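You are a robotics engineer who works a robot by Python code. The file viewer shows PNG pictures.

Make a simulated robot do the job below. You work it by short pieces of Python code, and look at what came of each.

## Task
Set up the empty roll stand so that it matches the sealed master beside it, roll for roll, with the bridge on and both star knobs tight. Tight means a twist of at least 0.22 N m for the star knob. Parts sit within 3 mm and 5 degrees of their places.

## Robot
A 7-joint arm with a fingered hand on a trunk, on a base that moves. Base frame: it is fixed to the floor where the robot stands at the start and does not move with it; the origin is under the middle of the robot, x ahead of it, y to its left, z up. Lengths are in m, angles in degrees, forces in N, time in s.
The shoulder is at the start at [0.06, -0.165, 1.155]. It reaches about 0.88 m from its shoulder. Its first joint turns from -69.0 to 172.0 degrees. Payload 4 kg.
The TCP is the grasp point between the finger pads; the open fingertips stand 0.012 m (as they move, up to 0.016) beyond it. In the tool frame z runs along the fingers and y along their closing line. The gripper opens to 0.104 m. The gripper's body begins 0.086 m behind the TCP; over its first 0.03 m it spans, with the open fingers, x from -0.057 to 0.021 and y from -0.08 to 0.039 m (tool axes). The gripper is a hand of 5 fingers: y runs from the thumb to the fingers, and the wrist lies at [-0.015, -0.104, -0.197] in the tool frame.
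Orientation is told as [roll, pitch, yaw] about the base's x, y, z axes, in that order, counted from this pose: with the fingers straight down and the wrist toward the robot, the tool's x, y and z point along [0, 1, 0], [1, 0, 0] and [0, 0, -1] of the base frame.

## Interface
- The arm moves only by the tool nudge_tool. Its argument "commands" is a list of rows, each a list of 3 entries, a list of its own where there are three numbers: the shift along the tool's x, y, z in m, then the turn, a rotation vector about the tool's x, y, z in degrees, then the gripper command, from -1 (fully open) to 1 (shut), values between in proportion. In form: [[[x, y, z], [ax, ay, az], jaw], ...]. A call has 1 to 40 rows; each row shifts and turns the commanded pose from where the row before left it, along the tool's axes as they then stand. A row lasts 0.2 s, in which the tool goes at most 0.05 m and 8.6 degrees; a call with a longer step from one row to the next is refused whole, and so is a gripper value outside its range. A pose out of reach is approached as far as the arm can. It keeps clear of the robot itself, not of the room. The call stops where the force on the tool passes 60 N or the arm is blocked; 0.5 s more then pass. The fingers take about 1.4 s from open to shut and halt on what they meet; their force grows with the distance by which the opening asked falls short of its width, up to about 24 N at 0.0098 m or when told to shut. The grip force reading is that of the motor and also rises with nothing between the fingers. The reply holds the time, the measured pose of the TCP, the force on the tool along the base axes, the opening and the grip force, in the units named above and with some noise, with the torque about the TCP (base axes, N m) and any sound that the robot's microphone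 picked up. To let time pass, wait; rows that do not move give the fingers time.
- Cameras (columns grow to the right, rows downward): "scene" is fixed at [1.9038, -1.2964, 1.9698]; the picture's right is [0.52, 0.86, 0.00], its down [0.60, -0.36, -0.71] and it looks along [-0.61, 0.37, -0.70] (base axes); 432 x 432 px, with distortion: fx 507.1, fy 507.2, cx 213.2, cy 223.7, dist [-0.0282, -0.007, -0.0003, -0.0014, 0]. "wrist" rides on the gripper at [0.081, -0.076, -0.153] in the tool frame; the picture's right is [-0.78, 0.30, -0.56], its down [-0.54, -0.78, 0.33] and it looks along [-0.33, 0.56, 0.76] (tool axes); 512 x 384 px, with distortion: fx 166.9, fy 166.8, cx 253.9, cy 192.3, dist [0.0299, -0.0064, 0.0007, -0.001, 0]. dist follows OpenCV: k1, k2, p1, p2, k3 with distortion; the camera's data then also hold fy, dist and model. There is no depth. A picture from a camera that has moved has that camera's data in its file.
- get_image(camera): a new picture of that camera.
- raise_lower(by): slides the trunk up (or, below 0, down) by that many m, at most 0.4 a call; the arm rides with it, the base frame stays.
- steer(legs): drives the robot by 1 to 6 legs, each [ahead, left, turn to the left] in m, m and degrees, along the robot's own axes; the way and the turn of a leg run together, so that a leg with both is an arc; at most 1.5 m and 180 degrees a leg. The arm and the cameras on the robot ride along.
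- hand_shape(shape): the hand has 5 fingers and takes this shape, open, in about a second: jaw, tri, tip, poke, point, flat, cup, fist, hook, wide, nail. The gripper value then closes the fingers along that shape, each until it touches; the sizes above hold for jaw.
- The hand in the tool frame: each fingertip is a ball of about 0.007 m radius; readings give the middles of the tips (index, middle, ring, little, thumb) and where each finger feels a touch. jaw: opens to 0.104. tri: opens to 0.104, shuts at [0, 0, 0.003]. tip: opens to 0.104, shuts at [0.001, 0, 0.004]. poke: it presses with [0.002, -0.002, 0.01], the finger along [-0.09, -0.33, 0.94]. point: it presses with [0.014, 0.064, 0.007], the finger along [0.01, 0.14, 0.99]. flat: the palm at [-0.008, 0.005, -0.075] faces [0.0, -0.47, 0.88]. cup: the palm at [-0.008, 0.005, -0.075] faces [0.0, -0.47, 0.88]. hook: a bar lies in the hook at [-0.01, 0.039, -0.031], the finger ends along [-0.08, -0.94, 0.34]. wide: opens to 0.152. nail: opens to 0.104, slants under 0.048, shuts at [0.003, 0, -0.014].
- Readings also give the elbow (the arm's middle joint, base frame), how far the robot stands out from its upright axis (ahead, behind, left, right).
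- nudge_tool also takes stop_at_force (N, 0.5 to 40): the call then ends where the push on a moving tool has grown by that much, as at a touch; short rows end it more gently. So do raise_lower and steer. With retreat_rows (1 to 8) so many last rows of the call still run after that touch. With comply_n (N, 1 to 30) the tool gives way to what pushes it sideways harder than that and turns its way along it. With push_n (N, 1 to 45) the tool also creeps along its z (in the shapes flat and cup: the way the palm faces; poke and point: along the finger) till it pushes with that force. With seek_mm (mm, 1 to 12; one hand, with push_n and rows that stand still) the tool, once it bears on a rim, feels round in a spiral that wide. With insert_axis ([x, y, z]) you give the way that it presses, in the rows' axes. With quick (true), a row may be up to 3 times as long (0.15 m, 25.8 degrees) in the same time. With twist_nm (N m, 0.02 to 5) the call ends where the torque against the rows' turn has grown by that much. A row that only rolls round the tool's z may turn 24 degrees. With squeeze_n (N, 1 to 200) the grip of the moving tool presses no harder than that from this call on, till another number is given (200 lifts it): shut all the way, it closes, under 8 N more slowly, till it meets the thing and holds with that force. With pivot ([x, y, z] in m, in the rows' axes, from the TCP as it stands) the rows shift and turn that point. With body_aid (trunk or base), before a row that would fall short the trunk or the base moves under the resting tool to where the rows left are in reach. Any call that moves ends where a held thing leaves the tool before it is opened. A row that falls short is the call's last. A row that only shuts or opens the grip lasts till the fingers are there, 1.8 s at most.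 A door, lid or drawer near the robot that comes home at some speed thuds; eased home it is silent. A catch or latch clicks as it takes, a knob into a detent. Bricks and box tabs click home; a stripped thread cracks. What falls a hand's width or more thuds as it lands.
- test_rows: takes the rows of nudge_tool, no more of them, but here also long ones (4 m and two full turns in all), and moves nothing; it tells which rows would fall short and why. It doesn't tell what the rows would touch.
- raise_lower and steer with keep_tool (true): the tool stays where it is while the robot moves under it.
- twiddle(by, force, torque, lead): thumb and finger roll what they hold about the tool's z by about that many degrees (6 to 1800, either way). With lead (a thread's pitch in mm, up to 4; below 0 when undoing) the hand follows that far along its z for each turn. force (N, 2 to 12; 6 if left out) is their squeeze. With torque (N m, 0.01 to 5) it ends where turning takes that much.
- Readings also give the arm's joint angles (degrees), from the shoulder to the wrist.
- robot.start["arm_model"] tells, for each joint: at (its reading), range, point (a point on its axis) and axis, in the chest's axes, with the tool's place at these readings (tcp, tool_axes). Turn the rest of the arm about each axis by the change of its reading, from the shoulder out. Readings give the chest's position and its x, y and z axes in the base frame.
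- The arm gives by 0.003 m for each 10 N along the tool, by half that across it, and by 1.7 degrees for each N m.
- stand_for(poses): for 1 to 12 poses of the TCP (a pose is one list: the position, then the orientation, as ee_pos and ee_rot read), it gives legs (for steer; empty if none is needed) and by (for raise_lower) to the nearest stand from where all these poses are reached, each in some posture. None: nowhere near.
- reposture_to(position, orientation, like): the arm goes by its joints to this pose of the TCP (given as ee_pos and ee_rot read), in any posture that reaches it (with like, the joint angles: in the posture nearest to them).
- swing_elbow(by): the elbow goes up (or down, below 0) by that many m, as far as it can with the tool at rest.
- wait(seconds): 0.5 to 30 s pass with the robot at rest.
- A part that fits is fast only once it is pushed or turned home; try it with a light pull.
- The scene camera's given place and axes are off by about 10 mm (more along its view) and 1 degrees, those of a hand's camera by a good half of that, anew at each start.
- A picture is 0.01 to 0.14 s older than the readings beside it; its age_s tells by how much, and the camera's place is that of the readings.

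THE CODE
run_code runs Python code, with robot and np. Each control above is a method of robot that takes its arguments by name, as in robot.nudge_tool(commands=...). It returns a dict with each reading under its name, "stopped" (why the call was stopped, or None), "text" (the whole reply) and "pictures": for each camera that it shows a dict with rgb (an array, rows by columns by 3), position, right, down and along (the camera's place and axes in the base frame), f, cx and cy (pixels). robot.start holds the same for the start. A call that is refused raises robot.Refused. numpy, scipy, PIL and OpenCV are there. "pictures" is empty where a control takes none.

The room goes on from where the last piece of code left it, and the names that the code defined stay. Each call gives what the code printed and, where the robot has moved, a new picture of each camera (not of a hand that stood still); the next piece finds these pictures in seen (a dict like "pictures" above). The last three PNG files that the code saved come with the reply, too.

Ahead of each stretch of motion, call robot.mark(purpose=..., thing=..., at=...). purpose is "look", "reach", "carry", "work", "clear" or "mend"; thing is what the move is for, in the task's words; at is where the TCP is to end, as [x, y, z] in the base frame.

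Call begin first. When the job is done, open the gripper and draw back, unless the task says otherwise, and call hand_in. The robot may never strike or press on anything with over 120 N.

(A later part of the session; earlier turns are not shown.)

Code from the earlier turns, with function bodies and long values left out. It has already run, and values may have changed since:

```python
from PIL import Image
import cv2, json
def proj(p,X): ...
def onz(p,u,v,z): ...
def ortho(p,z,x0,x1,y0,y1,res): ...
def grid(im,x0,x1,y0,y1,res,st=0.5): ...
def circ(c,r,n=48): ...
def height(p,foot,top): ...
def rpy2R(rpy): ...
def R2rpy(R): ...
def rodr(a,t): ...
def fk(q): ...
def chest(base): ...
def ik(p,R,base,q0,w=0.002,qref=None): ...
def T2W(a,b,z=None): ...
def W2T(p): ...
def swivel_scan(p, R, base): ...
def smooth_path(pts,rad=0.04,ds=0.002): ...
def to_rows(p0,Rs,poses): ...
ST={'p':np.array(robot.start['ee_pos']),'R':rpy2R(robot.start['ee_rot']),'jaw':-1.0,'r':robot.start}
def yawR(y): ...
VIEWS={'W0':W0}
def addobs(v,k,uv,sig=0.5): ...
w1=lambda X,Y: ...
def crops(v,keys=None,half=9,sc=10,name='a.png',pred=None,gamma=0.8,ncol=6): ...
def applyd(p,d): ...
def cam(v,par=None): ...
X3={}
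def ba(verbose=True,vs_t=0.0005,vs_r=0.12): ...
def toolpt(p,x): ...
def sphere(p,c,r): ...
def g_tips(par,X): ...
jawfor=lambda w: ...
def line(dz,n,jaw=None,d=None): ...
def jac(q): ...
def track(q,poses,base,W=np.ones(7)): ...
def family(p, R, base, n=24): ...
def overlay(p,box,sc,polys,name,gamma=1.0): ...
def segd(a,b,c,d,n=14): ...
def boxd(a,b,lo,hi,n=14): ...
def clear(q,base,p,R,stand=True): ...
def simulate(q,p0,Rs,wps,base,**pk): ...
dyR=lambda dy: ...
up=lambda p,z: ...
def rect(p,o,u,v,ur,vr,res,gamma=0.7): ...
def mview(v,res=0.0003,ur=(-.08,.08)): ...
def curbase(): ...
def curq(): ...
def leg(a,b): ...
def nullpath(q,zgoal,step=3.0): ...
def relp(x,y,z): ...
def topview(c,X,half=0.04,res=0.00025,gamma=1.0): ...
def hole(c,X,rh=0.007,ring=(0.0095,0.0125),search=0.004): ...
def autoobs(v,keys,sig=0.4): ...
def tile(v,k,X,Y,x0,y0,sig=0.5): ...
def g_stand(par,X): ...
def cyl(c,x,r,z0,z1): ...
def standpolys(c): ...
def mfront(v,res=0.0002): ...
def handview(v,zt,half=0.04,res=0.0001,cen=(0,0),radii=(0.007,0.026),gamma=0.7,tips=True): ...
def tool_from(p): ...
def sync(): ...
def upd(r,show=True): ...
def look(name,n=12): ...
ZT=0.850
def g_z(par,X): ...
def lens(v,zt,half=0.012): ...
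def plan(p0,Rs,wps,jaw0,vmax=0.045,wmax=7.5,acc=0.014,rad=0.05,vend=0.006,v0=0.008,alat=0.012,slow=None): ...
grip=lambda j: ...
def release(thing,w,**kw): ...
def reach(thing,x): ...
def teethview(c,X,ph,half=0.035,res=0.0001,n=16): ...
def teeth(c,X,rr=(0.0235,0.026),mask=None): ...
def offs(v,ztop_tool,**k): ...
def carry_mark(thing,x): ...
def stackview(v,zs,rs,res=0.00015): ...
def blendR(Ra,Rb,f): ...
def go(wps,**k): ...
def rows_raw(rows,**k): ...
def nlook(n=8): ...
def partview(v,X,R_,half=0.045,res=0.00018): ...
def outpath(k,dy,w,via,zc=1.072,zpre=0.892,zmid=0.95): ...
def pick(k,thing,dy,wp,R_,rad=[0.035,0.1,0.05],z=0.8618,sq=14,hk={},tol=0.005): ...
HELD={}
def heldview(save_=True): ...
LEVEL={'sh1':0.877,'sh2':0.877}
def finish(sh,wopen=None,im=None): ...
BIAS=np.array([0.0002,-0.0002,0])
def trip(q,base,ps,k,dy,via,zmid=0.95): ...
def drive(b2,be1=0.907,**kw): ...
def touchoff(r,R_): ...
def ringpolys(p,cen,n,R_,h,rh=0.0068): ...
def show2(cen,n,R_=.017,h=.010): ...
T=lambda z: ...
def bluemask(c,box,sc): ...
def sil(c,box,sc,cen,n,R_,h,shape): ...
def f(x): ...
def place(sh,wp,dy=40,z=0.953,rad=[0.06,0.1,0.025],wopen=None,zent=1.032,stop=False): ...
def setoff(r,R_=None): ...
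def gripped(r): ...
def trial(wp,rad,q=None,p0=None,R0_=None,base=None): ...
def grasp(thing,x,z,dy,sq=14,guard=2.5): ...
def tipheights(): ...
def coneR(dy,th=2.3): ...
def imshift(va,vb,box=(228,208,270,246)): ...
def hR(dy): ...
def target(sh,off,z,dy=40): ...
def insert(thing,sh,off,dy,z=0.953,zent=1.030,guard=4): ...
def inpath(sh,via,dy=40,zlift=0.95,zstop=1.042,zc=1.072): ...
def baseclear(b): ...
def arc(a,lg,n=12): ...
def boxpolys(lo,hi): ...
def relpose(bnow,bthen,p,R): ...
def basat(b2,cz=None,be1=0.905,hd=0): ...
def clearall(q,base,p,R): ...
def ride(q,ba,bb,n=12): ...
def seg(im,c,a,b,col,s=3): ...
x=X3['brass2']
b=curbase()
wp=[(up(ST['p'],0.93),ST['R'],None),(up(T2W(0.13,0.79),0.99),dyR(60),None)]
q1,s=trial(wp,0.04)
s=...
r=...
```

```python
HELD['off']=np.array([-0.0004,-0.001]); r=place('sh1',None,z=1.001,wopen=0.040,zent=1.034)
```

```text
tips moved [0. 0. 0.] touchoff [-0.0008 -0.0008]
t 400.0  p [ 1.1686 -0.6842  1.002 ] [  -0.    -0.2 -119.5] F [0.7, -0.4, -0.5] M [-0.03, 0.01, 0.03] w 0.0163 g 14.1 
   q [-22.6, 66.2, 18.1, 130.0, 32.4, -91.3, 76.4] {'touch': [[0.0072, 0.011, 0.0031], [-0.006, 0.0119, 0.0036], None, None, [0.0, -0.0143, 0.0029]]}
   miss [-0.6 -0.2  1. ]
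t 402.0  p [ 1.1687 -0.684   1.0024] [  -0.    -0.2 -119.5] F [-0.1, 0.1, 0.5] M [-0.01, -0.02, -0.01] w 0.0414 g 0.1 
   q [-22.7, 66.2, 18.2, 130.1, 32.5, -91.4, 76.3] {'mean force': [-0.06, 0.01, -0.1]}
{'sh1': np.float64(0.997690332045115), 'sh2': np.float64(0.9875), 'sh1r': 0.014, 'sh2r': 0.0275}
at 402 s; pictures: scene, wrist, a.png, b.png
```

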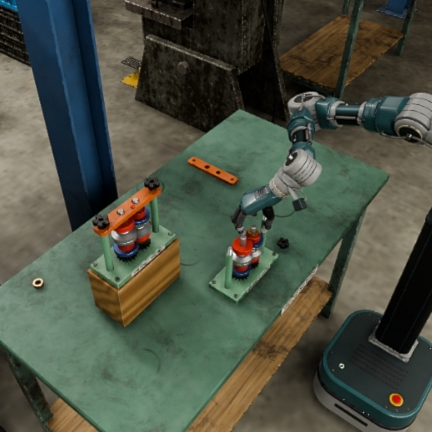

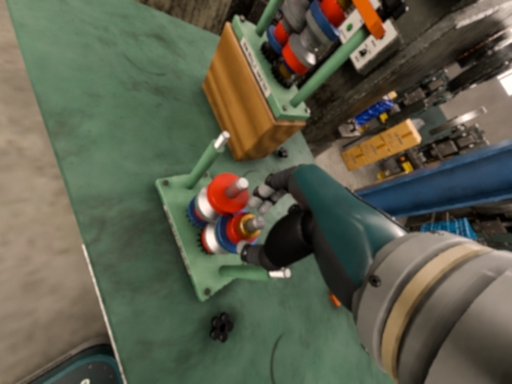

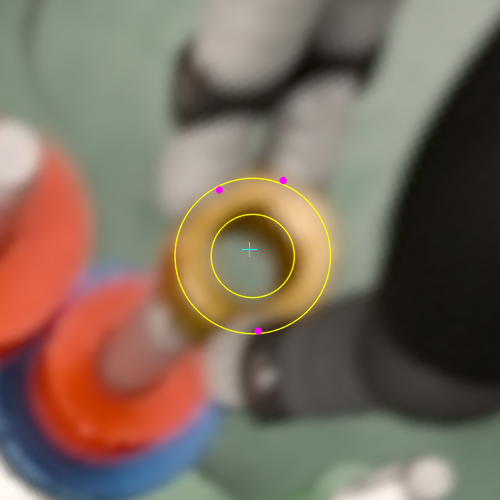

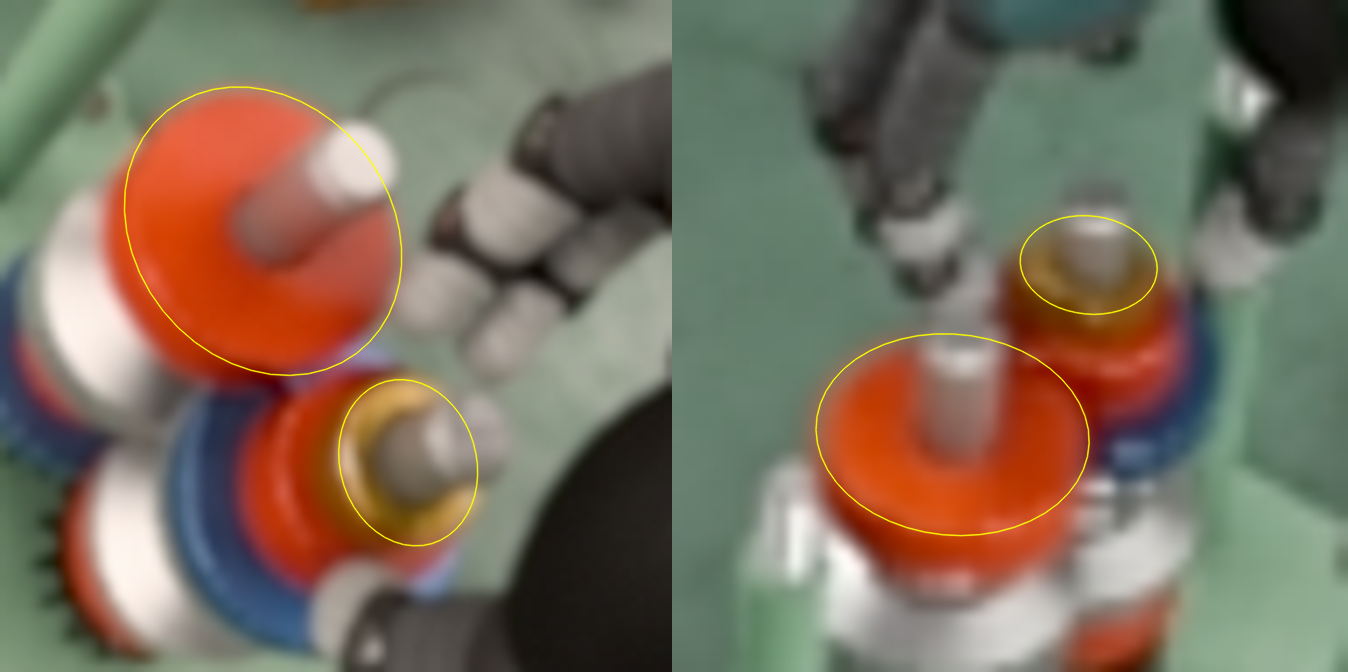

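```python
LEVEL['sh1']=0.9985
b0=curbase(); q0=curq(); x=X3['brass3']
for vn in ('W107','W108','W109'):
    g=hole(cam(vn),x); print(vn,np.round((g-x)*1e3,1))
print(W2T(x))
for b2 in (1.0,1.05,1.1,1.15):
  for dy in (-10,-25,-40):
    b=basat(b2,None,0.903)
    wp=[(up(ST['p'],1.062),ST['R'],None)]
    q,s=trial(wp,0.03); cl,p1,R1=ride(q,b0,b,30)
    wp2=[(up(T2W(0.2,1.19),1.0),dyR(dy+15),None),(up(x,0.94),dyR(dy),None),(up(x,0.862),None,None)]
    q2,s=trial(wp2,[0.12,0.04],q=q,p0=p1,R0_=R1,base=b); c,Rb=chest(b); err=np.linalg.norm(Rb@fk(q2)[0]+c-wp2[-1][0])
    print(b2,dy,cl,np.round(W2T(p1),2),s,round(err,4),clearall(q2,b,up(x,0.862),dyR(dy))[:2])
```

```text
W107 [-0.3  0.7  0. ]
W108 [0.5 4.  0. ]
W109 [0.8 2.4 0. ]
[0.0843 1.0705]
1.0 -10 (np.float64(0.022), 'ua-master') [0.5  1.39] n17 q[-32  46  61  58  25 -57  44] margin 12 j4 maxj2 66 clear (-0.05, 'fa-master') 0.0 [(-0.047, 'fa-master'), (-0.009, 'fa-block')]
1.0 -25 (np.float64(0.022), 'ua-master') [0.5  1.39] n17 q[-29  49  57  55  19 -65  62] margin 12 j4 maxj2 66 clear (-0.04, 'fa-master') 0.0 [(-0.033, 'fa-master'), (-0.001, 'fa-block')]
1.0 -40 (np.float64(0.022), 'ua-master') [0.5  1.39] n18 q[-25  53  51  50  16 -72  76] margin 10 j6 maxj2 67 clear (-0.029, 'fa-master') 0.0 [(-0.019, 'fa-master'), (0.012, 'fa-block')]
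1.05 -10 (np.float64(0.022), 'ua-master') [0.5  1.44] n18 q[-35  43  68  57  27 -55  37] margin 12 j4 maxj2 66 clear (-0.04, 'fa-master') 0.0 [(-0.035, 'fa-master'), (-0.007, 'fa-block')]
1.05 -25 (np.float64(0.022), 'ua-master') [0.5  1.44] n18 q[-33  46  64  56  19 -62  56] margin 12 j4 maxj2 66 clear (-0.026, 'fa-master') 0.0 [(-0.018, 'fa-master'), (0.001, 'fa-block')]
1.05 -40 (np.float64(0.022), 'ua-master') [0.5  1.44] n18 q[-30  50  60  51  15 -70  71] margin 11 j6 maxj2 66 clear (-0.012, 'fa-master') 0.0 [(-0.003, 'fa-master'), (0.014, 'fa-block')]
1.1 -10 (np.float64(0.022), 'ua-master') [0.5  1.49] n19 q[-38  41  74  55  30 -53  30] margin 11 j4 maxj2 66 clear (-0.024, 'fa-master') 0.0 [(-0.017, 'fa-master'), (-0.002, 'fa-block')]
1.1 -25 (np.float64(0.022), 'ua-master') [0.5  1.49] n19 q[-36  43  71  55  21 -60  50] margin 11 j4 maxj2 66 clear (-0.008, 'fa-master') 0.0 [(-0.001, 'fa-master'), (0.008, 'fa-block')]
1.1 -40 (np.float64(0.022), 'ua-master') [0.5  1.49] n19 q[-34  47  67  51  15 -67  66] margin 11 j6 maxj2 66 clear (0.007, 'fa-master') 0.0 [(0.016, 'fa-master'), (0.023, 'fa-block')]
1.15 -10 (np.float64(0.022), 'ua-master') [0.5  1.54] n20 q[-41  40  80  51  34 -51  22] margin 10 j4 maxj2 65 clear (-0.006, 'fa-master') 0.0 [(0.002, 'fa-master'), (0.006, 'fa-block')]
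1.15 -25 (np.float64(0.022), 'ua-master') [0.5  1.54] n20 q[-39  42  77  52  23 -56  43] margin 10 j4 maxj2 66 clear (0.01, 'fa-master') 0.0 [(0.018, 'fa-master'), (0.022, 'fa-block')]
1.15 -40 (np.float64(0.022), 'ua-master') [0.5  1.54] n20 q[-37  45  73  49  16 -63  61] margin 10 j4 maxj2 66 clear (0.028, 'fa-master') 0.0 [(0.037, 'fa-master'), (0.039, 'fa-block')]
at 402 s; pictures: none, as the robot has not moved
```

```python
for (a1,a2,dyt) in ((0.55,0.70,30),(0.56,0.73,30),(0.58,0.72,30),(0.56,0.72,20),(0.54,0.76,25)):
  for b2,dy in ((1.18,-35),(1.22,-30)):
    b=basat(b2,None,0.903)
    wp=[(up(ST['p'],1.062),ST['R'],None),(up(T2W(a1,a2),1.07),dyR(dyt),None)]
    q,s0=trial(wp,0.03); cl,p1,R1=ride(q,b0,b,30)
    wp2=[(up(T2W(0.2,1.25),1.0),dyR(dy+15),None),(up(x,0.93),dyR(dy),None),(up(x,0.862),None,None)]
    q2,s=trial(wp2,[0.12,0.04],q=q,p0=p1,R0_=R1,base=b); c,Rb=chest(b); err=np.linalg.norm(Rb@fk(q2)[0]+c-wp2[-1][0])
    print(a1,a2,dyt,s0,'\n    ',b2,dy,cl,np.round(W2T(p1),2),s,round(err,4),clearall(q2,b,up(x,0.862),dyR(dy))[:2])
```

```text
0.55 0.7 30 n6 q[  25   65  -18  127   37 -114   88] margin 0 j6 maxj2 78 clear (0.043, 'h7-sh2') 
     1.18 -35 (np.float64(0.036), 'ua-master') [0.55 1.61] n21 q[-42  44  75  48  22 -58  53] margin 2 j6 maxj2 74 clear (0.032, 'fa-master') 0.0 [(0.04, 'fa-master'), (0.043, 'fa-block')]
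0.55 0.7 30 n6 q[  25   65  -18  127   37 -114   88] margin 0 j6 maxj2 78 clear (0.043, 'h7-sh2') 
     1.22 -30 (np.float64(0.036), 'ua-master') [0.55 1.65] n22 q[-44  42  80  44  27 -52  41] margin 2 j6 maxj2 74 clear (0.043, 'fa-master') 0.0 [(0.044, 'fa-block'), (0.05, 'fa-master')]
0.56 0.73 30 n7 q[  32   60  -23  122   33 -116   85] margin -1 j6 maxj2 78 clear (0.04, 'h6-post2') 
     1.18 -35 (np.float64(0.041), 'h7-post2') [0.56 1.64] n22 q[-42  44  75  48  22 -58  54] margin 0 j6 maxj2 74 clear (0.032, 'fa-master') 0.0 [(0.04, 'fa-master'), (0.043, 'fa-block')]
0.56 0.73 30 n7 q[  32   60  -23  122   33 -116   85] margin -1 j6 maxj2 78 clear (0.04, 'h6-post2') 
     1.22 -30 (np.float64(0.042), 'h7-post2') [0.56 1.68] n23 q[-44  42  80  44  27 -52  41] margin 0 j6 maxj2 75 clear (0.043, 'fa-master') 0.0 [(0.044, 'fa-block'), (0.05, 'fa-master')]
0.58 0.72 30 n8 q[  33   58  -24  125   33 -120   88] margin -4 j6 maxj2 76 clear (0.045, 'h7-sh2') 
     1.18 -35 (np.float64(0.049), 'h7-post2') [0.58 1.63] n22 q[-42  44  75  48  23 -58  54] margin -3 j6 maxj2 72 clear (0.032, 'fa-master') 0.0 [(0.039, 'fa-master'), (0.043, 'fa-block')]
0.58 0.72 30 n8 q[  33   58  -24  125   33 -120   88] margin -4 j6 maxj2 76 clear (0.045, 'h7-sh2') 
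     1.22 -30 (np.float64(0.049), 'h7-post2') [0.58 1.67] n23 q[-45  42  80  44  28 -52  42] margin -3 j6 maxj2 73 clear (0.042, 'fa-master') 0.0 [(0.044, 'fa-block'), (0.049, 'fa-master')]
0.56 0.72 20 n8 q[  34   57  -24  121   31 -124   93] margin -8 j6 maxj2 76 clear (0.042, 'h7-sh2') 
     1.18 -35 (np.float64(0.039), 'h7-post2') [0.56 1.63] n22 q[-42  44  74  48  23 -58  54] margin -8 j6 maxj2 71 clear (0.031, 'fa-master') 0.0 [(0.039, 'fa-master'), (0.043, 'fa-block')]
0.56 0.72 20 n8 q[  34   57  -24  121   31 -124   93] margin -8 j6 maxj2 76 clear (0.042, 'h7-sh2') 
     1.22 -30 (np.float64(0.039), 'h7-post2') [0.56 1.67] n23 q[-45  42  79  44  28 -52  42] margin -8 j6 maxj2 71 clear (0.042, 'fa-master') 0.0 [(0.044, 'fa-block'), (0.049, 'fa-master')]
0.54 0.76 25 n8 q[  37   56  -25  113   30 -116   84] margin -1 j6 maxj2 76 clear (0.034, 'h6-post2') 
     1.18 -35 (np.float64(0.037), 'h7-post2') [0.54 1.67] n22 q[-42  44  75  48  23 -58  54] margin 0 j6 maxj2 75 clear (0.032, 'fa-master') 0.0 [(0.04, 'fa-master'), (0.043, 'fa-block')]
0.54 0.76 25 n8 q[  37   56  -25  113   30 -116   84] margin -1 j6 maxj2 76 clear (0.034, 'h6-post2') 
     1.22 -30 (np.float64(0.037), 'h7-post2') [0.54 1.71] n23 q[-44  42  80  44  27 -52  41] margin 0 j6 maxj2 75 clear (0.043, 'fa-master') 0.0 [(0.044, 'fa-block'), (0.05, 'fa-master')]
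at 402 s; pictures: none, as the robot has not moved
```

```python
for dz in (0.06,0.08):
  b1=(*b0[:3],b0[3]+dz)
  for b2,dy in ((1.13,-35),(1.16,-30),(1.18,-30),(1.16,-40)):
    b=basat(b2,b1[3],0.903)
    cl,p1,R1=ride(q0,b1,b,30)
    wp2=[(up(T2W(0.2,1.23),1.0),dyR(dy+15),None),(up(x,0.93),dyR(dy),None),(up(x,0.862),None,None)]
    q2,s=trial(wp2,[0.12,0.04],q=q0,p0=p1,R0_=R1,base=b); c,Rb=chest(b); err=np.linalg.norm(Rb@fk(q2)[0]+c-wp2[-1][0])
    print(dz,b2,dy,cl,np.round(W2T(p1),2),s,round(err,4),clearall(q2,b,up(x,0.862),dyR(dy))[:2])
    bb=basat(0.28,b1[3],0.903); t=target('sh2',np.zeros(2),1.068,36); pp,RR=relpose(b,bb,t,dyR(36))
    wp3=[(up(x,0.94),dyR(dy),None),(up(T2W(0.2,1.23),1.02),dyR(dy+15),None),(pp,RR,None)]
    q3,s=trial(wp3,[0.04,0.12],q=q2,p0=up(x,0.862),R0_=dyR(dy),base=b); print('     back',s,ride(q3,b,bb,30)[0])
```

```text
0.06 1.13 -35 (np.float64(0.035), 'ua-master') [0.5  1.52] n19 q[-34  47  60  38  22 -51  62] margin 13 j4 maxj2 64 clear (0.018, 'fa-master') 0.0 [(0.033, 'fa-master'), (0.048, 'fa-block')]
     back n20 q[ -5  71   1 125  35 -93  83] margin 17 j4 maxj2 70 clear (0.015, 'fa-master') (np.float64(0.035), 'ua-master')
0.06 1.16 -30 (np.float64(0.035), 'ua-master') [0.5  1.55] n20 q[-37  46  64  37  26 -46  52] margin 13 j4 maxj2 64 clear (0.023, 'fa-master') 0.0 [(0.038, 'fa-master'), (0.045, 'fa-block')]
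     back n20 q[ -5  72   0 125  35 -93  84] margin 14 j1 maxj2 71 clear (0.021, 'fa-master') (np.float64(0.037), 'ua-master')
0.06 1.18 -30 (np.float64(0.035), 'ua-master') [0.5  1.57] n20 q[-38  46  66  34  28 -44  49] margin 12 j4 maxj2 63 clear (0.031, 'fa-master') 0.0 [(0.047, 'fa-master'), (0.049, 'fa-block')]
     back n21 q[ -5  72   0 125  35 -92  84] margin 13 j1 maxj2 72 clear (0.028, 'fa-master') (np.float64(0.037), 'ua-master')
0.06 1.16 -40 (np.float64(0.035), 'ua-master') [0.5  1.55] n20 q[-34  48  62  33  21 -51  63] margin 13 j4 maxj2 64 clear (0.036, 'fa-master') 0.0 [(0.054, 'fa-master'), (0.06, 'fa-block')]
     back n20 q[ -5  71   1 125  35 -93  83] margin 16 j4 maxj2 70 clear (0.034, 'fa-master') (np.float64(0.035), 'ua-master')
0.08 1.13 -35 (np.float64(0.044), 'ua-master') [0.5  1.52] n19 q[-30  49  56  32  22 -47  62] margin 13 j4 maxj2 64 clear (0.021, 'fa-master') 0.0 [(0.042, 'fa-master'), (0.053, 'fa-block')]
     back n20 q[ -6  65   1 123  30 -93  80] margin 18 j1 maxj2 65 clear (0.019, 'fa-master') (np.float64(0.041), 'ua-master')
0.08 1.16 -30 (np.float64(0.044), 'ua-master') [0.5  1.55] n20 q[-34  48  61  30  27 -41  51] margin 13 j4 maxj2 64 clear (0.026, 'fa-master') 0.0 [(0.047, 'fa-master'), (0.051, 'fa-block')]
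     back n20 q[ -6  65   1 123  30 -93  80] margin 15 j1 maxj2 65 clear (0.023, 'fa-master') (np.float64(0.041), 'ua-master')
0.08 1.18 -30 (np.float64(0.044), 'ua-master') [0.5  1.57] n20 q[-34  48  62  26  29 -39  47] margin 13 j4 maxj2 63 clear (0.033, 'fa-master') 0.0 [(0.054, 'fa-block'), (0.054, 'fa-master')]
     back n21 q[ -6  65   1 123  30 -93  80] margin 13 j1 maxj2 65 clear (0.03, 'fa-master') (np.float64(0.041), 'ua-master')
0.08 1.16 -40 (np.float64(0.044), 'ua-master') [0.5  1.55] n20 q[-30  50  59  25  21 -46  63] margin 13 j4 maxj2 64 clear (0.039, 'fa-master') 0.0 [(0.065, 'fa-master'), (0.067, 'fa-block')]
     back n20 q[ -6  65   1 123  30 -93  80] margin 17 j1 maxj2 65 clear (0.036, 'fa-master') (np.float64(0.041), 'ua-master')
at 402 s; pictures: none, as the robot has not moved
```

```python
c=cam('W107'); print(W2T(onz(c,825/3,345/3,0)),W2T(onz(c,465/3,95/3,0)))
for k,vv in VIEWS.items():
    if k[0]=='W' and isinstance(vv,dict):
        e=W2T(vv['position'])
        if e[1]>0.95: print(k,np.round(e,2),round(vv['position'][2],2))
names=[k for k,vv in VIEWS.items() if k[0]=='W' and W2T(vv['position'])[1]>0.95]
sel=names[-6:] if len(names)>6 else names
ims=[]
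for k in (sel[:1]+sel[-1:]+['W107','W93']):
    c=cam(k); im=c['rgb'].copy(); im=cv2.resize(im,None,fx=1.5,fy=1.5)
    for (a,b_) in ((0.5,1.56),(0.5,1.7),(0.3,1.56),(0.3,1.7)):
        for z,col in ((0.0,(255,0,0)),(1.08,(255,255,0))):
            P=up(T2W(a,b_),z)
            if (P-c['position'])@c['along']>0.05:
                u=np.ravel(proj(c,P))*1.5; cv2.circle(im,(int(u[0]),int(u[1])),4,col,-1)
    cv2.putText(im,k,(5,20),0,0.7,(255,255,255),2); ims.append(im)
Image.fromarray(np.vstack([np.hstack(ims[:2]),np.hstack(ims[2:4])])).save('a.png')
```

```text
[-1.0831  2.3799] [0.2614 2.6611]
W27 [0.61 1.05] 1.22
W28 [0.57 1.06] 1.04
W29 [0.57 1.05] 1.02
W32 [0.57 0.96] 1.05
W33 [0.57 0.95] 1.02
W81 [0.31 1.54] 1.21
W82 [0.07 1.08] 1.05
W83 [0.07 1.08] 1.02
at 402 s; pictures: a.png
```

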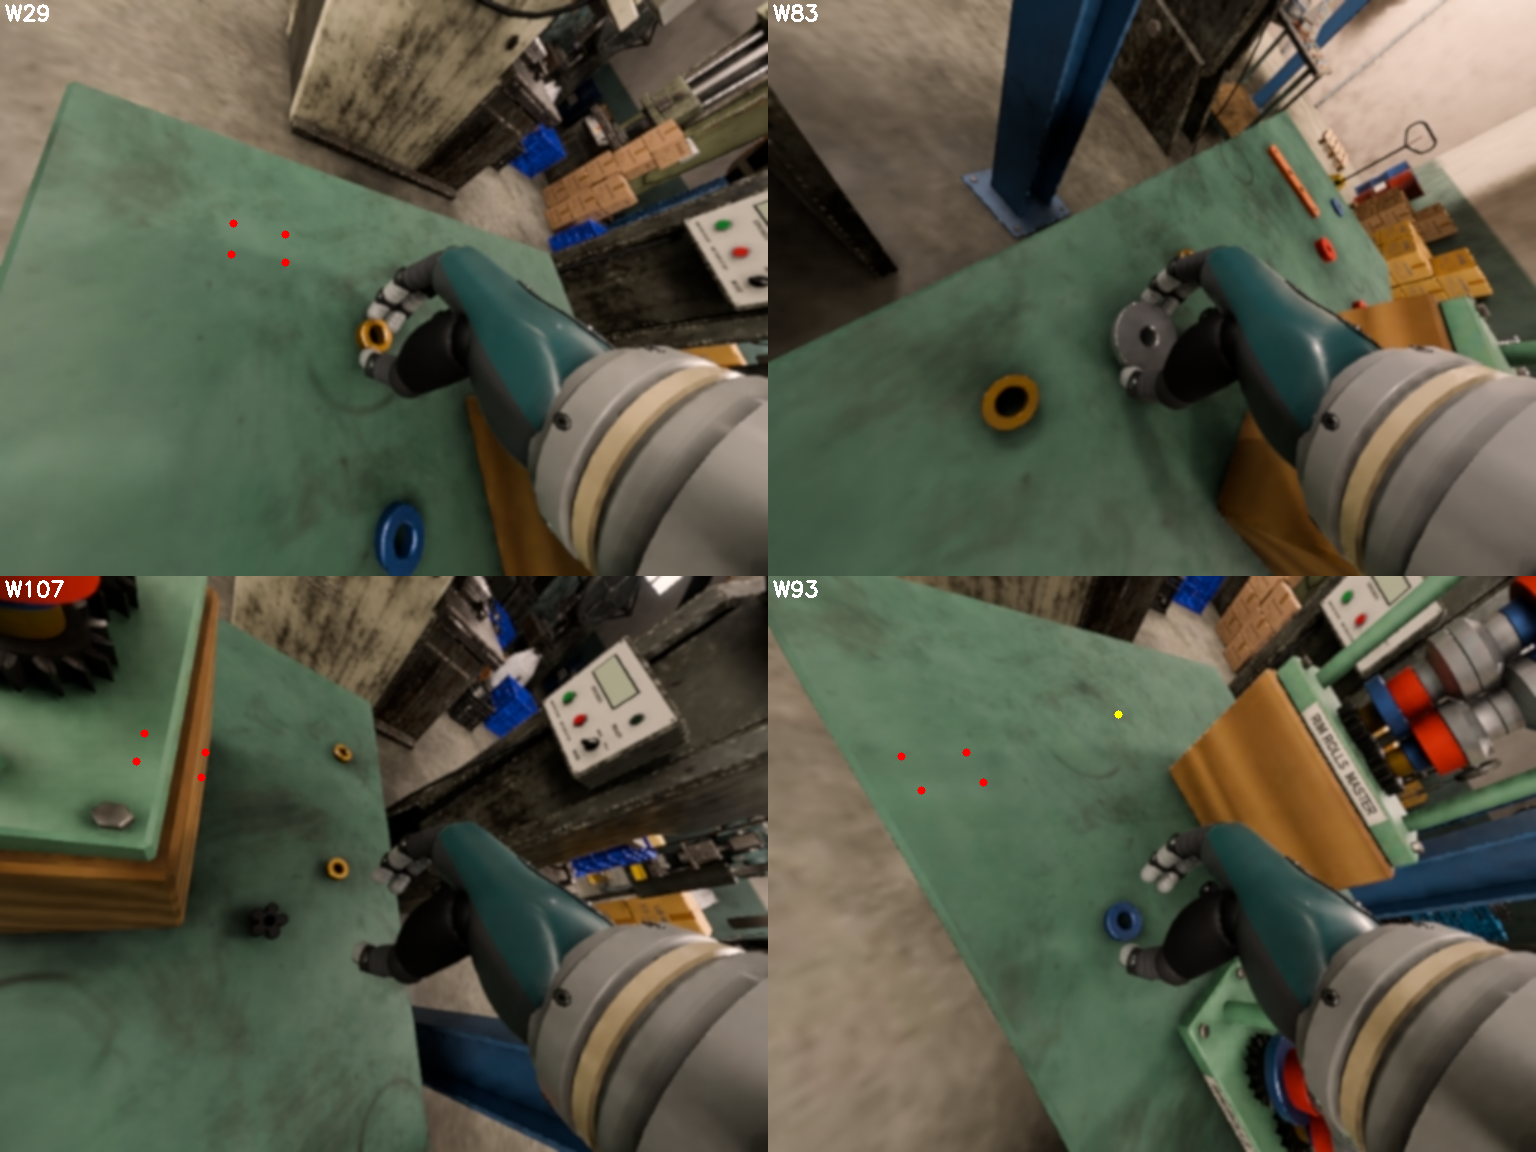

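```python
reach('brass spacer',up(X3['brass3'],0.862))
r=upd(robot.raise_lower(by=0.075))
b=basat(1.17,curbase()[3],0.903); print(ride(curq(),curbase(),b,30)[0])
if ST['p'][2]>1.06 and ride(curq(),curbase(),b,30)[0][0]>0.033:
    r=drive(1.17,0.903)
    x=X3['brass3']; wp=[(up(T2W(0.2,1.23),1.0),dyR(-20),None),(up(x,0.93),dyR(-35),jawfor(0.048)),(up(x,0.892),None,None)]
    go(wp+[(up(x,0.862),None,None)],rad=[0.12,0.04,0.01],test=True)
```

```text
t 403.6  p [ 1.1692 -0.684   1.0772] [  -0.    -0.1 -119.5] F [0.3, 0.0, 0.0] M [0.02, -0.02, 0.0] w 0.0414 g 0.1 
   q [-23.0, 66.9, 17.9, 130.0, 32.7, -90.9, 77.1] {}
(np.float64(0.042), 'ua-master')
t 409.0  p [ 1.4723 -1.5322  1.0771] [  -0.1   -0.2 -120.2] F [0.2, -0.4, -0.2] M [-0.02, -0.05, -0.02] w 0.0414 g 0.0 
   q [-23.3, 66.8, 18.4, 130.2, 32.7, -91.0, 76.9] {}
   base [0.8984 1.1709] -0.6 hand [0.4878 1.5559]
20 every row is in reach | q [-34.  47.  61.  33.  24. -45.  58.] margin 13 j4 clear (np.float64(0.031), 'fa-master') row 15 [ 0.9371 -1.226   0.9325] end (np.float64(0.052), 'fa-master')
at 409 s; pictures: scene, wrist
```

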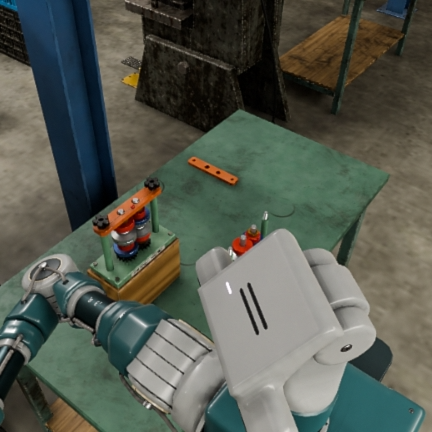

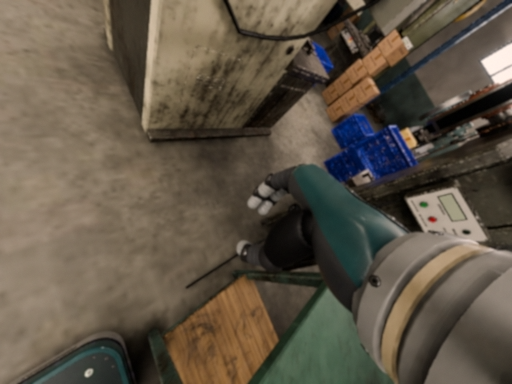

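```python
wp=[(up(T2W(0.2,1.25),0.99),dyR(-20),None),(up(T2W(0.088,1.095),0.915),dyR(-36),jawfor(0.048)),(up(x,0.892),None,None)]
print(trial(wp+[(up(x,0.862),None,None)],[0.12,0.03,0.01])[1])
r=pick('brass3','brass spacer',-36,wp,(.0075,.014),rad=[0.12,0.03],z=0.8618,sq=14)
if r and r['grasp_force']<10: r=rows_raw(grip(1.0)*2,squeeze_n=14)
if gripped(r): print(setoff(r), HELD, r['fingertips'])
```

```text
n19 q[-35  48  60  32  25 -46  60] margin 14 j4 maxj2 64 clear (0.041, 'fa-master')
t 413.7  p [ 0.923  -1.2193  0.8905] [ -0.1   0.3 164.4] F [-0.4, 0.5, -0.7] M [0.0, 0.02, -0.01] w 0.0479 g 0.1 
   q [-40.2, 44.9, 64.9, 43.7, 24.3, -53.1, 60.6] {}
W114 found [ 0.2 -0.7  0. ]
t 415.4  p [ 0.927  -1.2166  0.8642] [ -0.1   0.3 164.4] F [0.2, -0.4, 0.3] M [0.01, -0.02, -0.03] w 0.0479 g 0.1 
   q [-36.2, 45.5, 62.0, 37.7, 22.9, -48.5, 60.5] {}
t 417.4  p [ 0.9273 -1.2166  0.8642] [ -0.2   0.3 164.4] F [0.2, -0.1, 1.1] M [0.01, 0.0, 0.0] w 0.0199 g 9.6 
   q [-36.2, 45.5, 62.0, 37.7, 22.9, -48.6, 60.5] {'mean force': [0.0, 0.14, 0.15], 'touch': [[0.0067, 0.0119, 0.0039], [-0.0066, 0.0115, 0.0043], None, None, [0.0005, -0.0148, 0.0031]]}
W115 off [ 0.4 -2.1] zt 0.0033
t 418.0  p [ 0.9272 -1.2167  0.8643] [ -0.2   0.3 164.4] F [1.0, -0.7, 0.0] M [0.04, -0.02, 0.0] w 0.0197 g 10.2 
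   q [-36.2, 45.5, 62.0, 37.8, 22.9, -48.6, 60.5] {'mean force': [-0.27, -0.2, 0.5], 'touch': [[0.0072, 0.0121, 0.0035], [-0.0057, 0.0112, 0.0043], None, None, [-0.0008, -0.0136, 0.0027]]}
   touchoff [-0.  -0.2] image [ 0.4 -2.1]
True {'k': 'brass3', 'thing': 'brass spacer', 'zt': np.float64(0.003330957499431575), 'off': array([ 0.0002, -0.0012]), 'R': (0.0075, 0.014), 'hk': {}, 'dy': -36, 'zb': np.float64(0.014234368193097313), 'th': 0} [[0.0091, 0.0176, 0.0046], [-0.0096, 0.0151, 0.004], [-0.0249, -0.0076, -0.0642], [-0.0358, -0.0075, -0.0692], [-0.0003, -0.0201, 0.0031]]
at 418 s; pictures: scene, wrist, a.png
```

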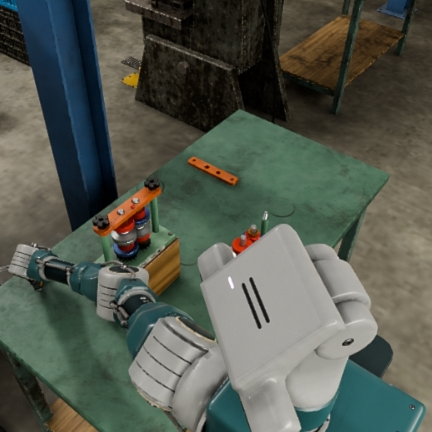

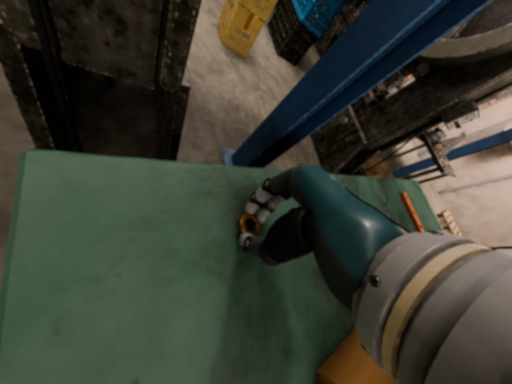

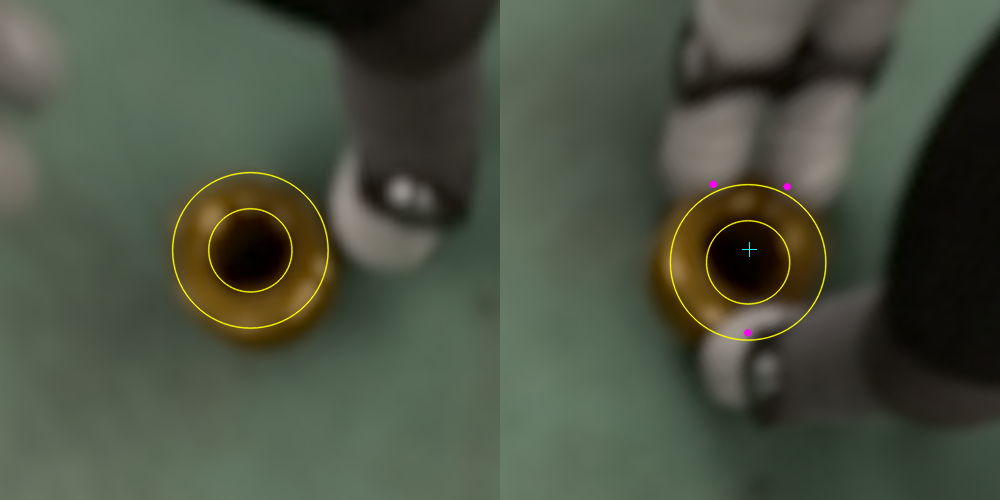

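```python
robot.mark(purpose='reach',thing='brass spacer',at=[float(a) for a in up(ST['p'],0.8618)])
d=ST['R'].T@(np.array([-0.0008,-0.0008,0.8617-ST['p'][2]]))
j=jawfor(0.034)
r=rows_raw(grip(j)+[[list(map(float,d/2)),[0,0,0],j]]*2+grip(1.0)*2,squeeze_n=14)
if r['grasp_force']<11: r=rows_raw(grip(1.0)*2,squeeze_n=14)
v=nlook(); HELD['zt']=ST['p'][2]-0.8615; HELD['off']=offs(v,HELD['zt']); HELD['zb']=ST['p'][2]-ZT
Image.fromarray(handview(v,HELD['zt'],0.045,0.00018,cen=HELD['off'],radii=HELD['R'])).save('a.png')
if gripped(r): print(setoff(r), HELD, r['fingertips'])
```

```text
t 420.8  p [ 0.9252 -1.219   0.8613] [  0.1   0.2 164.4] F [-0.4, 0.3, 3.5] M [-0.03, 0.01, 0.03] w 0.0207 g 12.0 
   q [-35.4, 46.3, 61.7, 35.9, 22.9, -47.7, 60.0] {'mean force': [0.42, 0.24, 3.21], 'touch': [[0.0083, 0.0138, 0.0072], [-0.0057, 0.0122, 0.0037], None, None, [0.0016, -0.0192, 0.0085]]}
   touchoff [ 1.4 -2.2] image [-0.7 -3.6]
False {'k': 'brass3', 'thing': 'brass spacer', 'zt': np.float64(-0.00024123056306868396), 'off': array([ 0.0004, -0.0029]), 'R': (0.0075, 0.014), 'hk': {}, 'dy': -36, 'zb': np.float64(0.011258769436931382), 'th': 0} [[0.008, 0.0173, 0.0039], [-0.0088, 0.0166, 0.0039], [-0.0249, -0.0066, -0.0549], [-0.0356, -0.0076, -0.0623], [-0.0001, -0.0208, 0.0036]]
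at 421 s; pictures: scene, wrist, a.png
```

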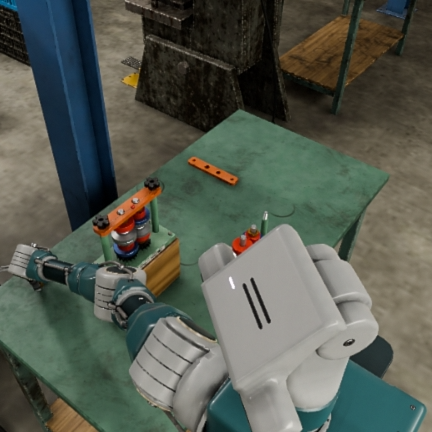

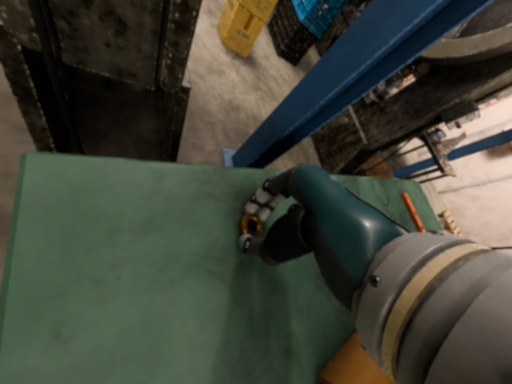

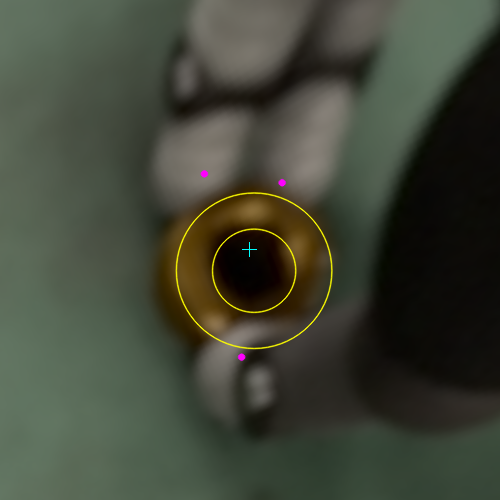

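```python
b=curbase(); q=curq(); x=ST['p'].copy()
BRC=(X3['br_a']+X3['br_b']+X3['br_c']+X3['br_d'])/4; SCN=(X3['sh1']+X3['sh2']+X3['post1']+X3['post2'])/4
print(W2T(BRC),W2T(SCN),[np.round(W2T(X3[k]),4) for k in('br_a','br_b','br_c','br_d','post1','sh1','sh2','post2')],b[3])
def chk(q,b,p): c,Rb=chest(b); return round(float(np.linalg.norm(Rb@fk(q)[0]+c-p)),4)
for b2 in (0.05,0.1,0.15,0.2,0.25):
    bb=basat(b2,b[3],0.903); t=target('sh2',np.zeros(2),1.068,36); pp,RR=relpose(b,bb,t,dyR(36))
    wp3=[(up(T2W(0.088,1.085),0.92),dyR(-36),None),(up(T2W(0.2,1.27),1.02),dyR(-18),None),(pp,RR,None)]
    q3,s=trial(wp3,[0.03,0.12]); print(b2,'back',np.round(W2T(pp),2),s,ride(q3,b,bb,30)[0])
    for cz in (1.28,1.24):
        b4=(*bb[:3],cz); t4=t+[0,0,cz-b[3]]
        # to the bridge at full trunk height, then trunk down
        zz=0.9+b[3]-cz
        q4,s=trial([(up(T2W(0.33,0.52),1.06),dyR(62),None),(up(BRC,zz),dyR(90),None)],0.1,q=q3,p0=t,R0_=dyR(36),base=bb)
        q5,s5=trial([(up(BRC,0.862),dyR(90),None)],0.01,q=q4,p0=up(BRC,0.9),R0_=dyR(90),base=b4); print('     pick',cz,s5,chk(q5,b4,up(BRC,0.862)))
        for cz2 in (1.36,1.41):
            b6=(*bb[:3],cz2); z6=0.862+cz2-cz
            q6,s=trial([(up(T2W(0.3,0.5),1.06),dyR(50),None),(up(SCN,1.06),dyR(0),None),(up(SCN,1.014),None,None)],[0.1,0.02],q=q5,p0=up(BRC,z6),R0_=dyR(90),base=b6); print('          place',cz2,s)
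```

```text
[0.1585 0.3835] [0.5    0.6779] [array([0.0764, 0.3847]), array([0.1347, 0.3841]), array([0.1823, 0.3829]), array([0.2405, 0.3822]), array([0.4992, 0.5958]), array([0.4998, 0.6541]), array([0.5003, 0.7017]), array([0.5008, 0.76  ])] 1.36
0.05 back [0.49 1.81] n24 q[ 47  39 -28  73  16 -88  60] margin 19 j1 maxj2 63 clear (0.039, 'fa-master') (np.float64(0.042), 'h4-post2')
     pick 1.28 n3 q[ 24  65   9  12  90 -65 -83] margin 9 j4 maxj2 66 clear (0.351, 'h5-post1') 0.0001
          place 1.36 n17 q[  49   31  -31   61    6 -101   91] margin 8 j6 maxj2 77 clear (0.033, 'h4-post1')
          place 1.41 n17 q[ 46  27 -26  55   0 -95  91] margin 14 j6 maxj2 68 clear (0.033, 'h4-post1')
     pick 1.24 n3 q[  5  67  17  30  95 -65 -71] margin 27 j4 maxj2 69 clear (0.351, 'h5-post1') 0.0001
          place 1.36 n17 q[  49   31  -31   61    6 -101   91] margin 8 j6 maxj2 77 clear (0.033, 'h4-post1')
          place 1.41 n17 q[ 46  27 -26  55   0 -95  91] margin 14 j6 maxj2 68 clear (0.033, 'h4-post1')
0.1 back [0.49 1.76] n23 q[ 38  45 -24  87  19 -93  63] margin 19 j6 maxj2 63 clear (0.039, 'fa-master') (np.float64(0.043), 'h4-post2')
     pick 1.28 n3 q[ -4  64  29  28  94 -66 -78] margin 26 j4 maxj2 64 clear (0.351, 'h5-post1') 0.0
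          place 1.36 n17 q[  40   37  -29   77    9 -107   94] margin 3 j6 maxj2 71 clear (0.033, 'h4-post1')
          place 1.41 n17 q[  35   30  -20   72   -1 -101   91] margin 8 j6 maxj2 62 clear (0.033, 'h4-post1')
     pick 1.24 n3 q[-15  65  36  38  95 -67 -71] margin 35 j4 maxj2 66 clear (0.351, 'h5-post1') 0.0
          place 1.36 n17 q[  40   37  -28   77    9 -107   94] margin 3 j6 maxj2 71 clear (0.033, 'h4-post1')
          place 1.41 n17 q[  35   30  -20   72   -1 -101   90] margin 8 j6 maxj2 63 clear (0.033, 'h4-post1')
0.15 back [0.49 1.71] n22 q[ 29  51 -20  99  22 -95  67] margin 19 j6 maxj2 63 clear (0.039, 'fa-master') (np.float64(0.043), 'h6-post2')
     pick 1.28 n3 q[-18  61  42  34  95 -68 -79] margin 32 j4 maxj2 61 clear (0.351, 'h5-post1') 0.0
          place 1.36 n17 q[  31   42  -25   90   12 -112   97] margin 0 j6 maxj2 68 clear (0.033, 'h4-post1')
          place 1.41 n17 q[  25   32  -14   85   -2 -106   90] margin 4 j6 maxj2 58 clear (0.033, 'h4-post1')
     pick 1.24 n3 q[-26  62  49  42  94 -70 -72] margin 35 j1 maxj2 62 clear (0.351, 'h5-post1') 0.0
          place 1.36 n17 q[  31   42  -25   90   11 -112   96] margin -1 j6 maxj2 67 clear (0.033, 'h4-post1')
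          place 1.41 n17 q[  25   32  -14   85   -2 -106   90] margin 4 j6 maxj2 59 clear (0.033, 'h4-post1')
0.2 back [0.49 1.66] n21 q[ 19  56 -15 109  25 -96  72] margin 18 j6 maxj2 63 clear (0.039, 'fa-master') (np.float64(0.043), 'h6-post2')
     pick 1.28 n3 q[-28  58  52  37  95 -70 -81] margin 33 j1 maxj2 58 clear (0.351, 'h5-post1') 0.0
          place 1.36 n17 q[  22   46  -20  101   14 -114   99] margin -3 j6 maxj2 64 clear (0.033, 'h4-post1')
          place 1.41 n17 q[  15   33   -8   96   -3 -109   89] margin 0 j6 maxj2 55 clear (0.033, 'h4-post1')
     pick 1.24 n3 q[-35  58  58  44  95 -72 -75] margin 27 j1 maxj2 58 clear (0.351, 'h5-post1') 0.0
          place 1.36 n17 q[  22   46  -20  101   14 -114   99] margin -3 j6 maxj2 63 clear (0.033, 'h4-post1')
          place 1.41 n17 q[  15   33   -8   96   -3 -109   89] margin 0 j6 maxj2 55 clear (0.033, 'h4-post1')
0.25 back [0.49 1.61] n20 q[  5  62  -6 119  29 -95  77] margin 19 j1 maxj2 64 clear (0.039, 'fa-master') (np.float64(0.039), 'ua-master')
     pick 1.28 n3 q[-35  56  58  36  97 -72 -85] margin 26 j1 maxj2 56 clear (0.324, 'ua-post1') 0.0
          place 1.36 n17 q[  11   50  -14  111   16 -116  102] margin -5 j6 maxj2 60 clear (0.033, 'h4-post1')
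          place 1.41 n17 q[   5   33   -2  106   -4 -111   87] margin -1 j6 maxj2 53 clear (0.033, 'h4-post1')
     pick 1.24 n3 q[-41  56  65  44  97 -75 -79] margin 20 j1 maxj2 55 clear (0.323, 'ua-post1') 0.0
          place 1.36 n17 q[  11   50  -14  111   16 -116  102] margin -5 j6 maxj2 60 clear (0.033, 'h4-post1')
          place 1.41 n17 q[   5   33   -2  106   -4 -111   87] margin -1 j6 maxj2 53 clear (0.033, 'h4-post1')
at 421 s; pictures: none, as the robot has not moved
```

```python
c=dict(seen['wrist']) 
c=cam('W29'); print([np.round(W2T(onz(c,u/1.5,w/1.5,0)),2) for u,w in ((292,130),(453,198))])
Image.fromarray(cam('W81')['rgb']).resize((1024,768),Image.LANCZOS).save('a.png')
```

```text
[array([0.26, 2.36]), array([-1.09,  2.38])]
at 421 s; pictures: a.png
```

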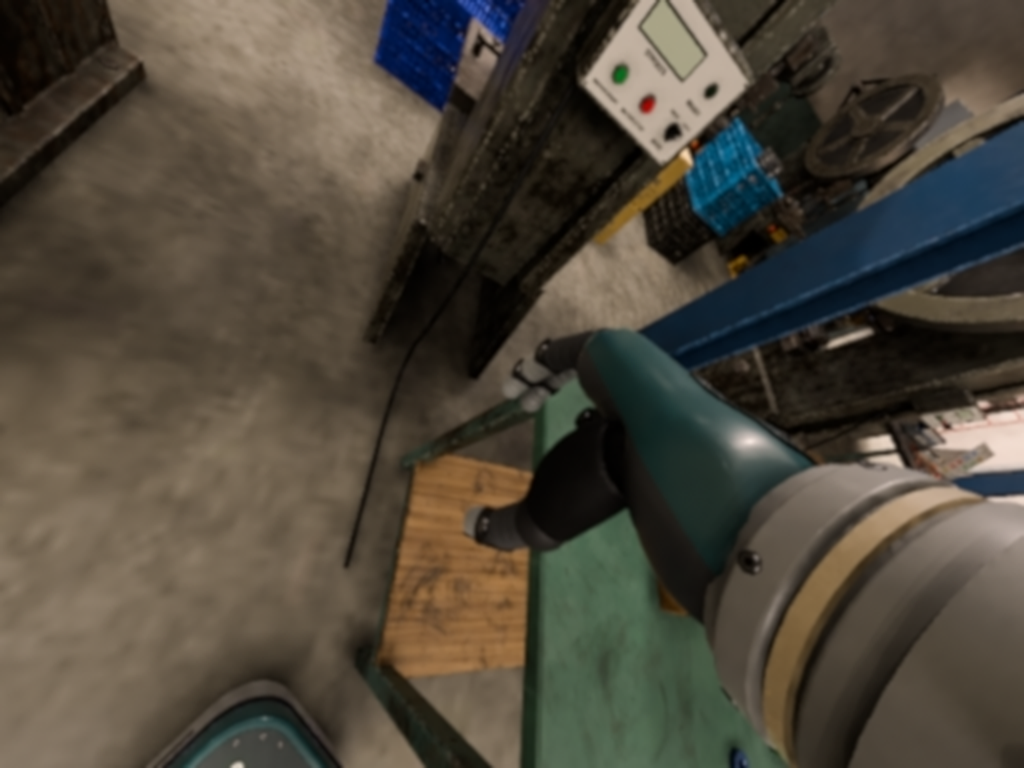

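```python
carry_mark('brass spacer',target('sh2',np.array([0,-0.0015]),1.001,36))
r=go([(up(T2W(0.087,1.078),0.91),dyR(-36),None),(up(T2W(0.14,1.18),0.965),dyR(-27),None)],rad=0.03,v0=0.004,vend=0.015,slow=lambda a:0.012 if a[2]<0.878 else 1)
v=nlook(); HELD['off']=offs(v,HELD['zt'])
Image.fromarray(handview(v,HELD['zt'],0.045,0.00018,cen=HELD['off'],radii=HELD['R'])).save('a.png')
if gripped(r): print(setoff(r), HELD, r['fingertips'])
```

```text
t 423.1  p [ 1.0161 -1.3014  0.9646] [  0.2  -0.4 173.2] F [0.1, 0.4, -0.5] M [-0.03, -0.01, 0.0] w 0.0198 g 14.4 
   q [-46.5, 37.7, 65.3, 81.0, 22.0, -73.2, 68.3] {'touch': [[0.0081, 0.0127, 0.0041], [-0.0059, 0.0128, 0.0027], None, None, [0.0003, -0.0129, 0.0021]]}
   touchoff [0.7 0.9] image [0.6 0.1]
True {'k': 'brass3', 'thing': 'brass spacer', 'zt': np.float64(-0.00024123056306868396), 'off': array([0.0006, 0.0005]), 'R': (0.0075, 0.014), 'hk': {}, 'dy': -36, 'zb': np.float64(0.011258769436931382), 'th': 0} [[0.0092, 0.0158, 0.0038], [-0.0088, 0.0165, 0.0038], [-0.0243, -0.0039, -0.0661], [-0.0368, -0.0071, -0.0705], [0.0004, -0.0179, 0.0027]]
at 423 s; pictures: scene, wrist, a.png
```

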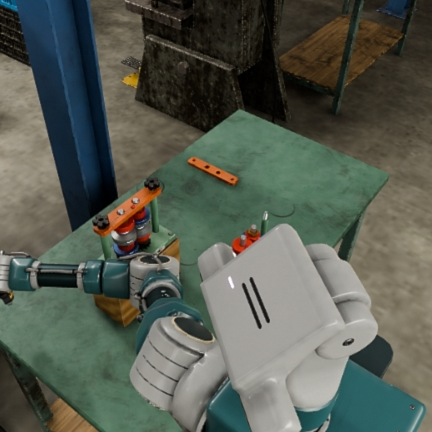

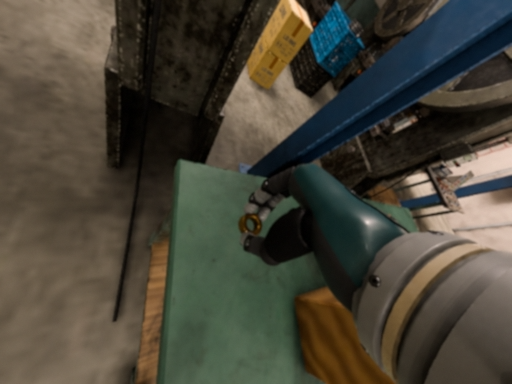

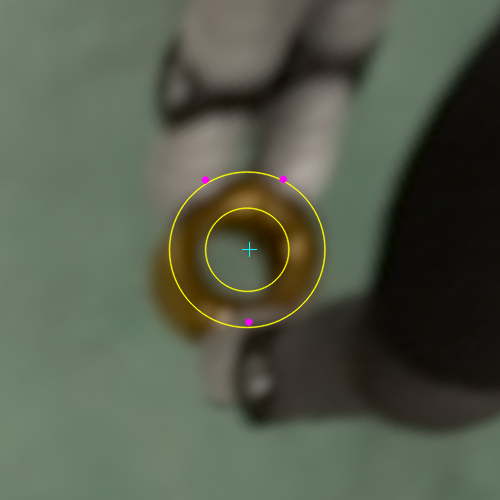

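```python
b=curbase(); bb=basat(0.10,b[3],0.906); t=target('sh2',HELD['off'],1.072,36); pp,RR=relpose(b,bb,t,dyR(36))
wp=[(up(T2W(0.25,1.4),1.04),dyR(-5),None),(pp,RR,None)]
q3,s=trial(wp,0.12); print(s,ride(q3,b,bb,30)[0])
r=go(wp,rad=0.12,vmax=0.04,vend=0.012)
if not r['stopped'] and gripped(r):
    cl=ride(curq(),curbase(),bb,30)[0]; print(cl)
    if cl[0]>0.033:
        r=drive(0.10,0.906)
        if not r['stopped'] and gripped(r):
            t=target('sh2',HELD['off'],1.042,36)+BIAS
            r=place('sh2',[(up(t,1.056),dyR(36),None),(t,None,None)],dy=36,rad=0.01,z=1.001,stop=True)
            vv=nlook(); Image.fromarray(stackview(vv,(LEVEL['sh2'],LEVEL['sh1']),(.027,.014))[:672]).save('b.png')
```

```text
n18 q[ 39  46 -25  87  20 -93  64] margin 20 j6 maxj2 65 clear (0.071, 'fa-master') (np.float64(0.046), 'h4-post2')
t 428.1  p [ 1.5427 -1.7227  1.0706] [  -0.1    0.1 -124.1] F [0.3, 0.6, 0.3] M [-0.01, 0.01, 0.0] w 0.0199 g 13.7 
   q [37.8, 46.9, -25.3, 89.7, 20.2, -93.4, 64.9] {'touch': [[0.0049, 0.0119, 0.0038], [-0.0064, 0.0122, 0.0036], None, None, [-0.0001, -0.0129, 0.0025]]}
(np.float64(0.048), 'h6-post2')
t 433.6  p [ 1.1807 -0.7119  1.07  ] [  -0.     0.1 -123.8] F [-1.1, 0.7, -0.1] M [-0.05, -0.03, 0.02] w 0.0198 g 14.3 
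   q [37.9, 46.7, -25.4, 89.3, 20.1, -93.3, 64.8] {'touch': [[0.0077, 0.0116, 0.0041], [-0.0075, 0.0125, 0.0036], None, None, [0.0004, -0.0133, 0.0024]]}
   base [0.9069 0.0919] -0.3 hand [0.5004 0.6854]
t 435.3  p [ 1.1848 -0.7268  1.0421] [  -0.    -0.  -123.8] F [0.5, -1.0, -0.3] M [0.0, -0.01, 0.0] w 0.0198 g 14.3 
   q [37.9, 44.3, -26.7, 84.3, 18.0, -89.1, 64.8] {'touch': [[0.0067, 0.0112, 0.0034], [-0.0069, 0.0126, 0.003], None, None, [0.0008, -0.0132, 0.0035]]}
tips moved [0. 0. 0.] touchoff [0.0004 0.0002]
CHECK
at 435 s; pictures: scene, wrist, a.png, b.png
```

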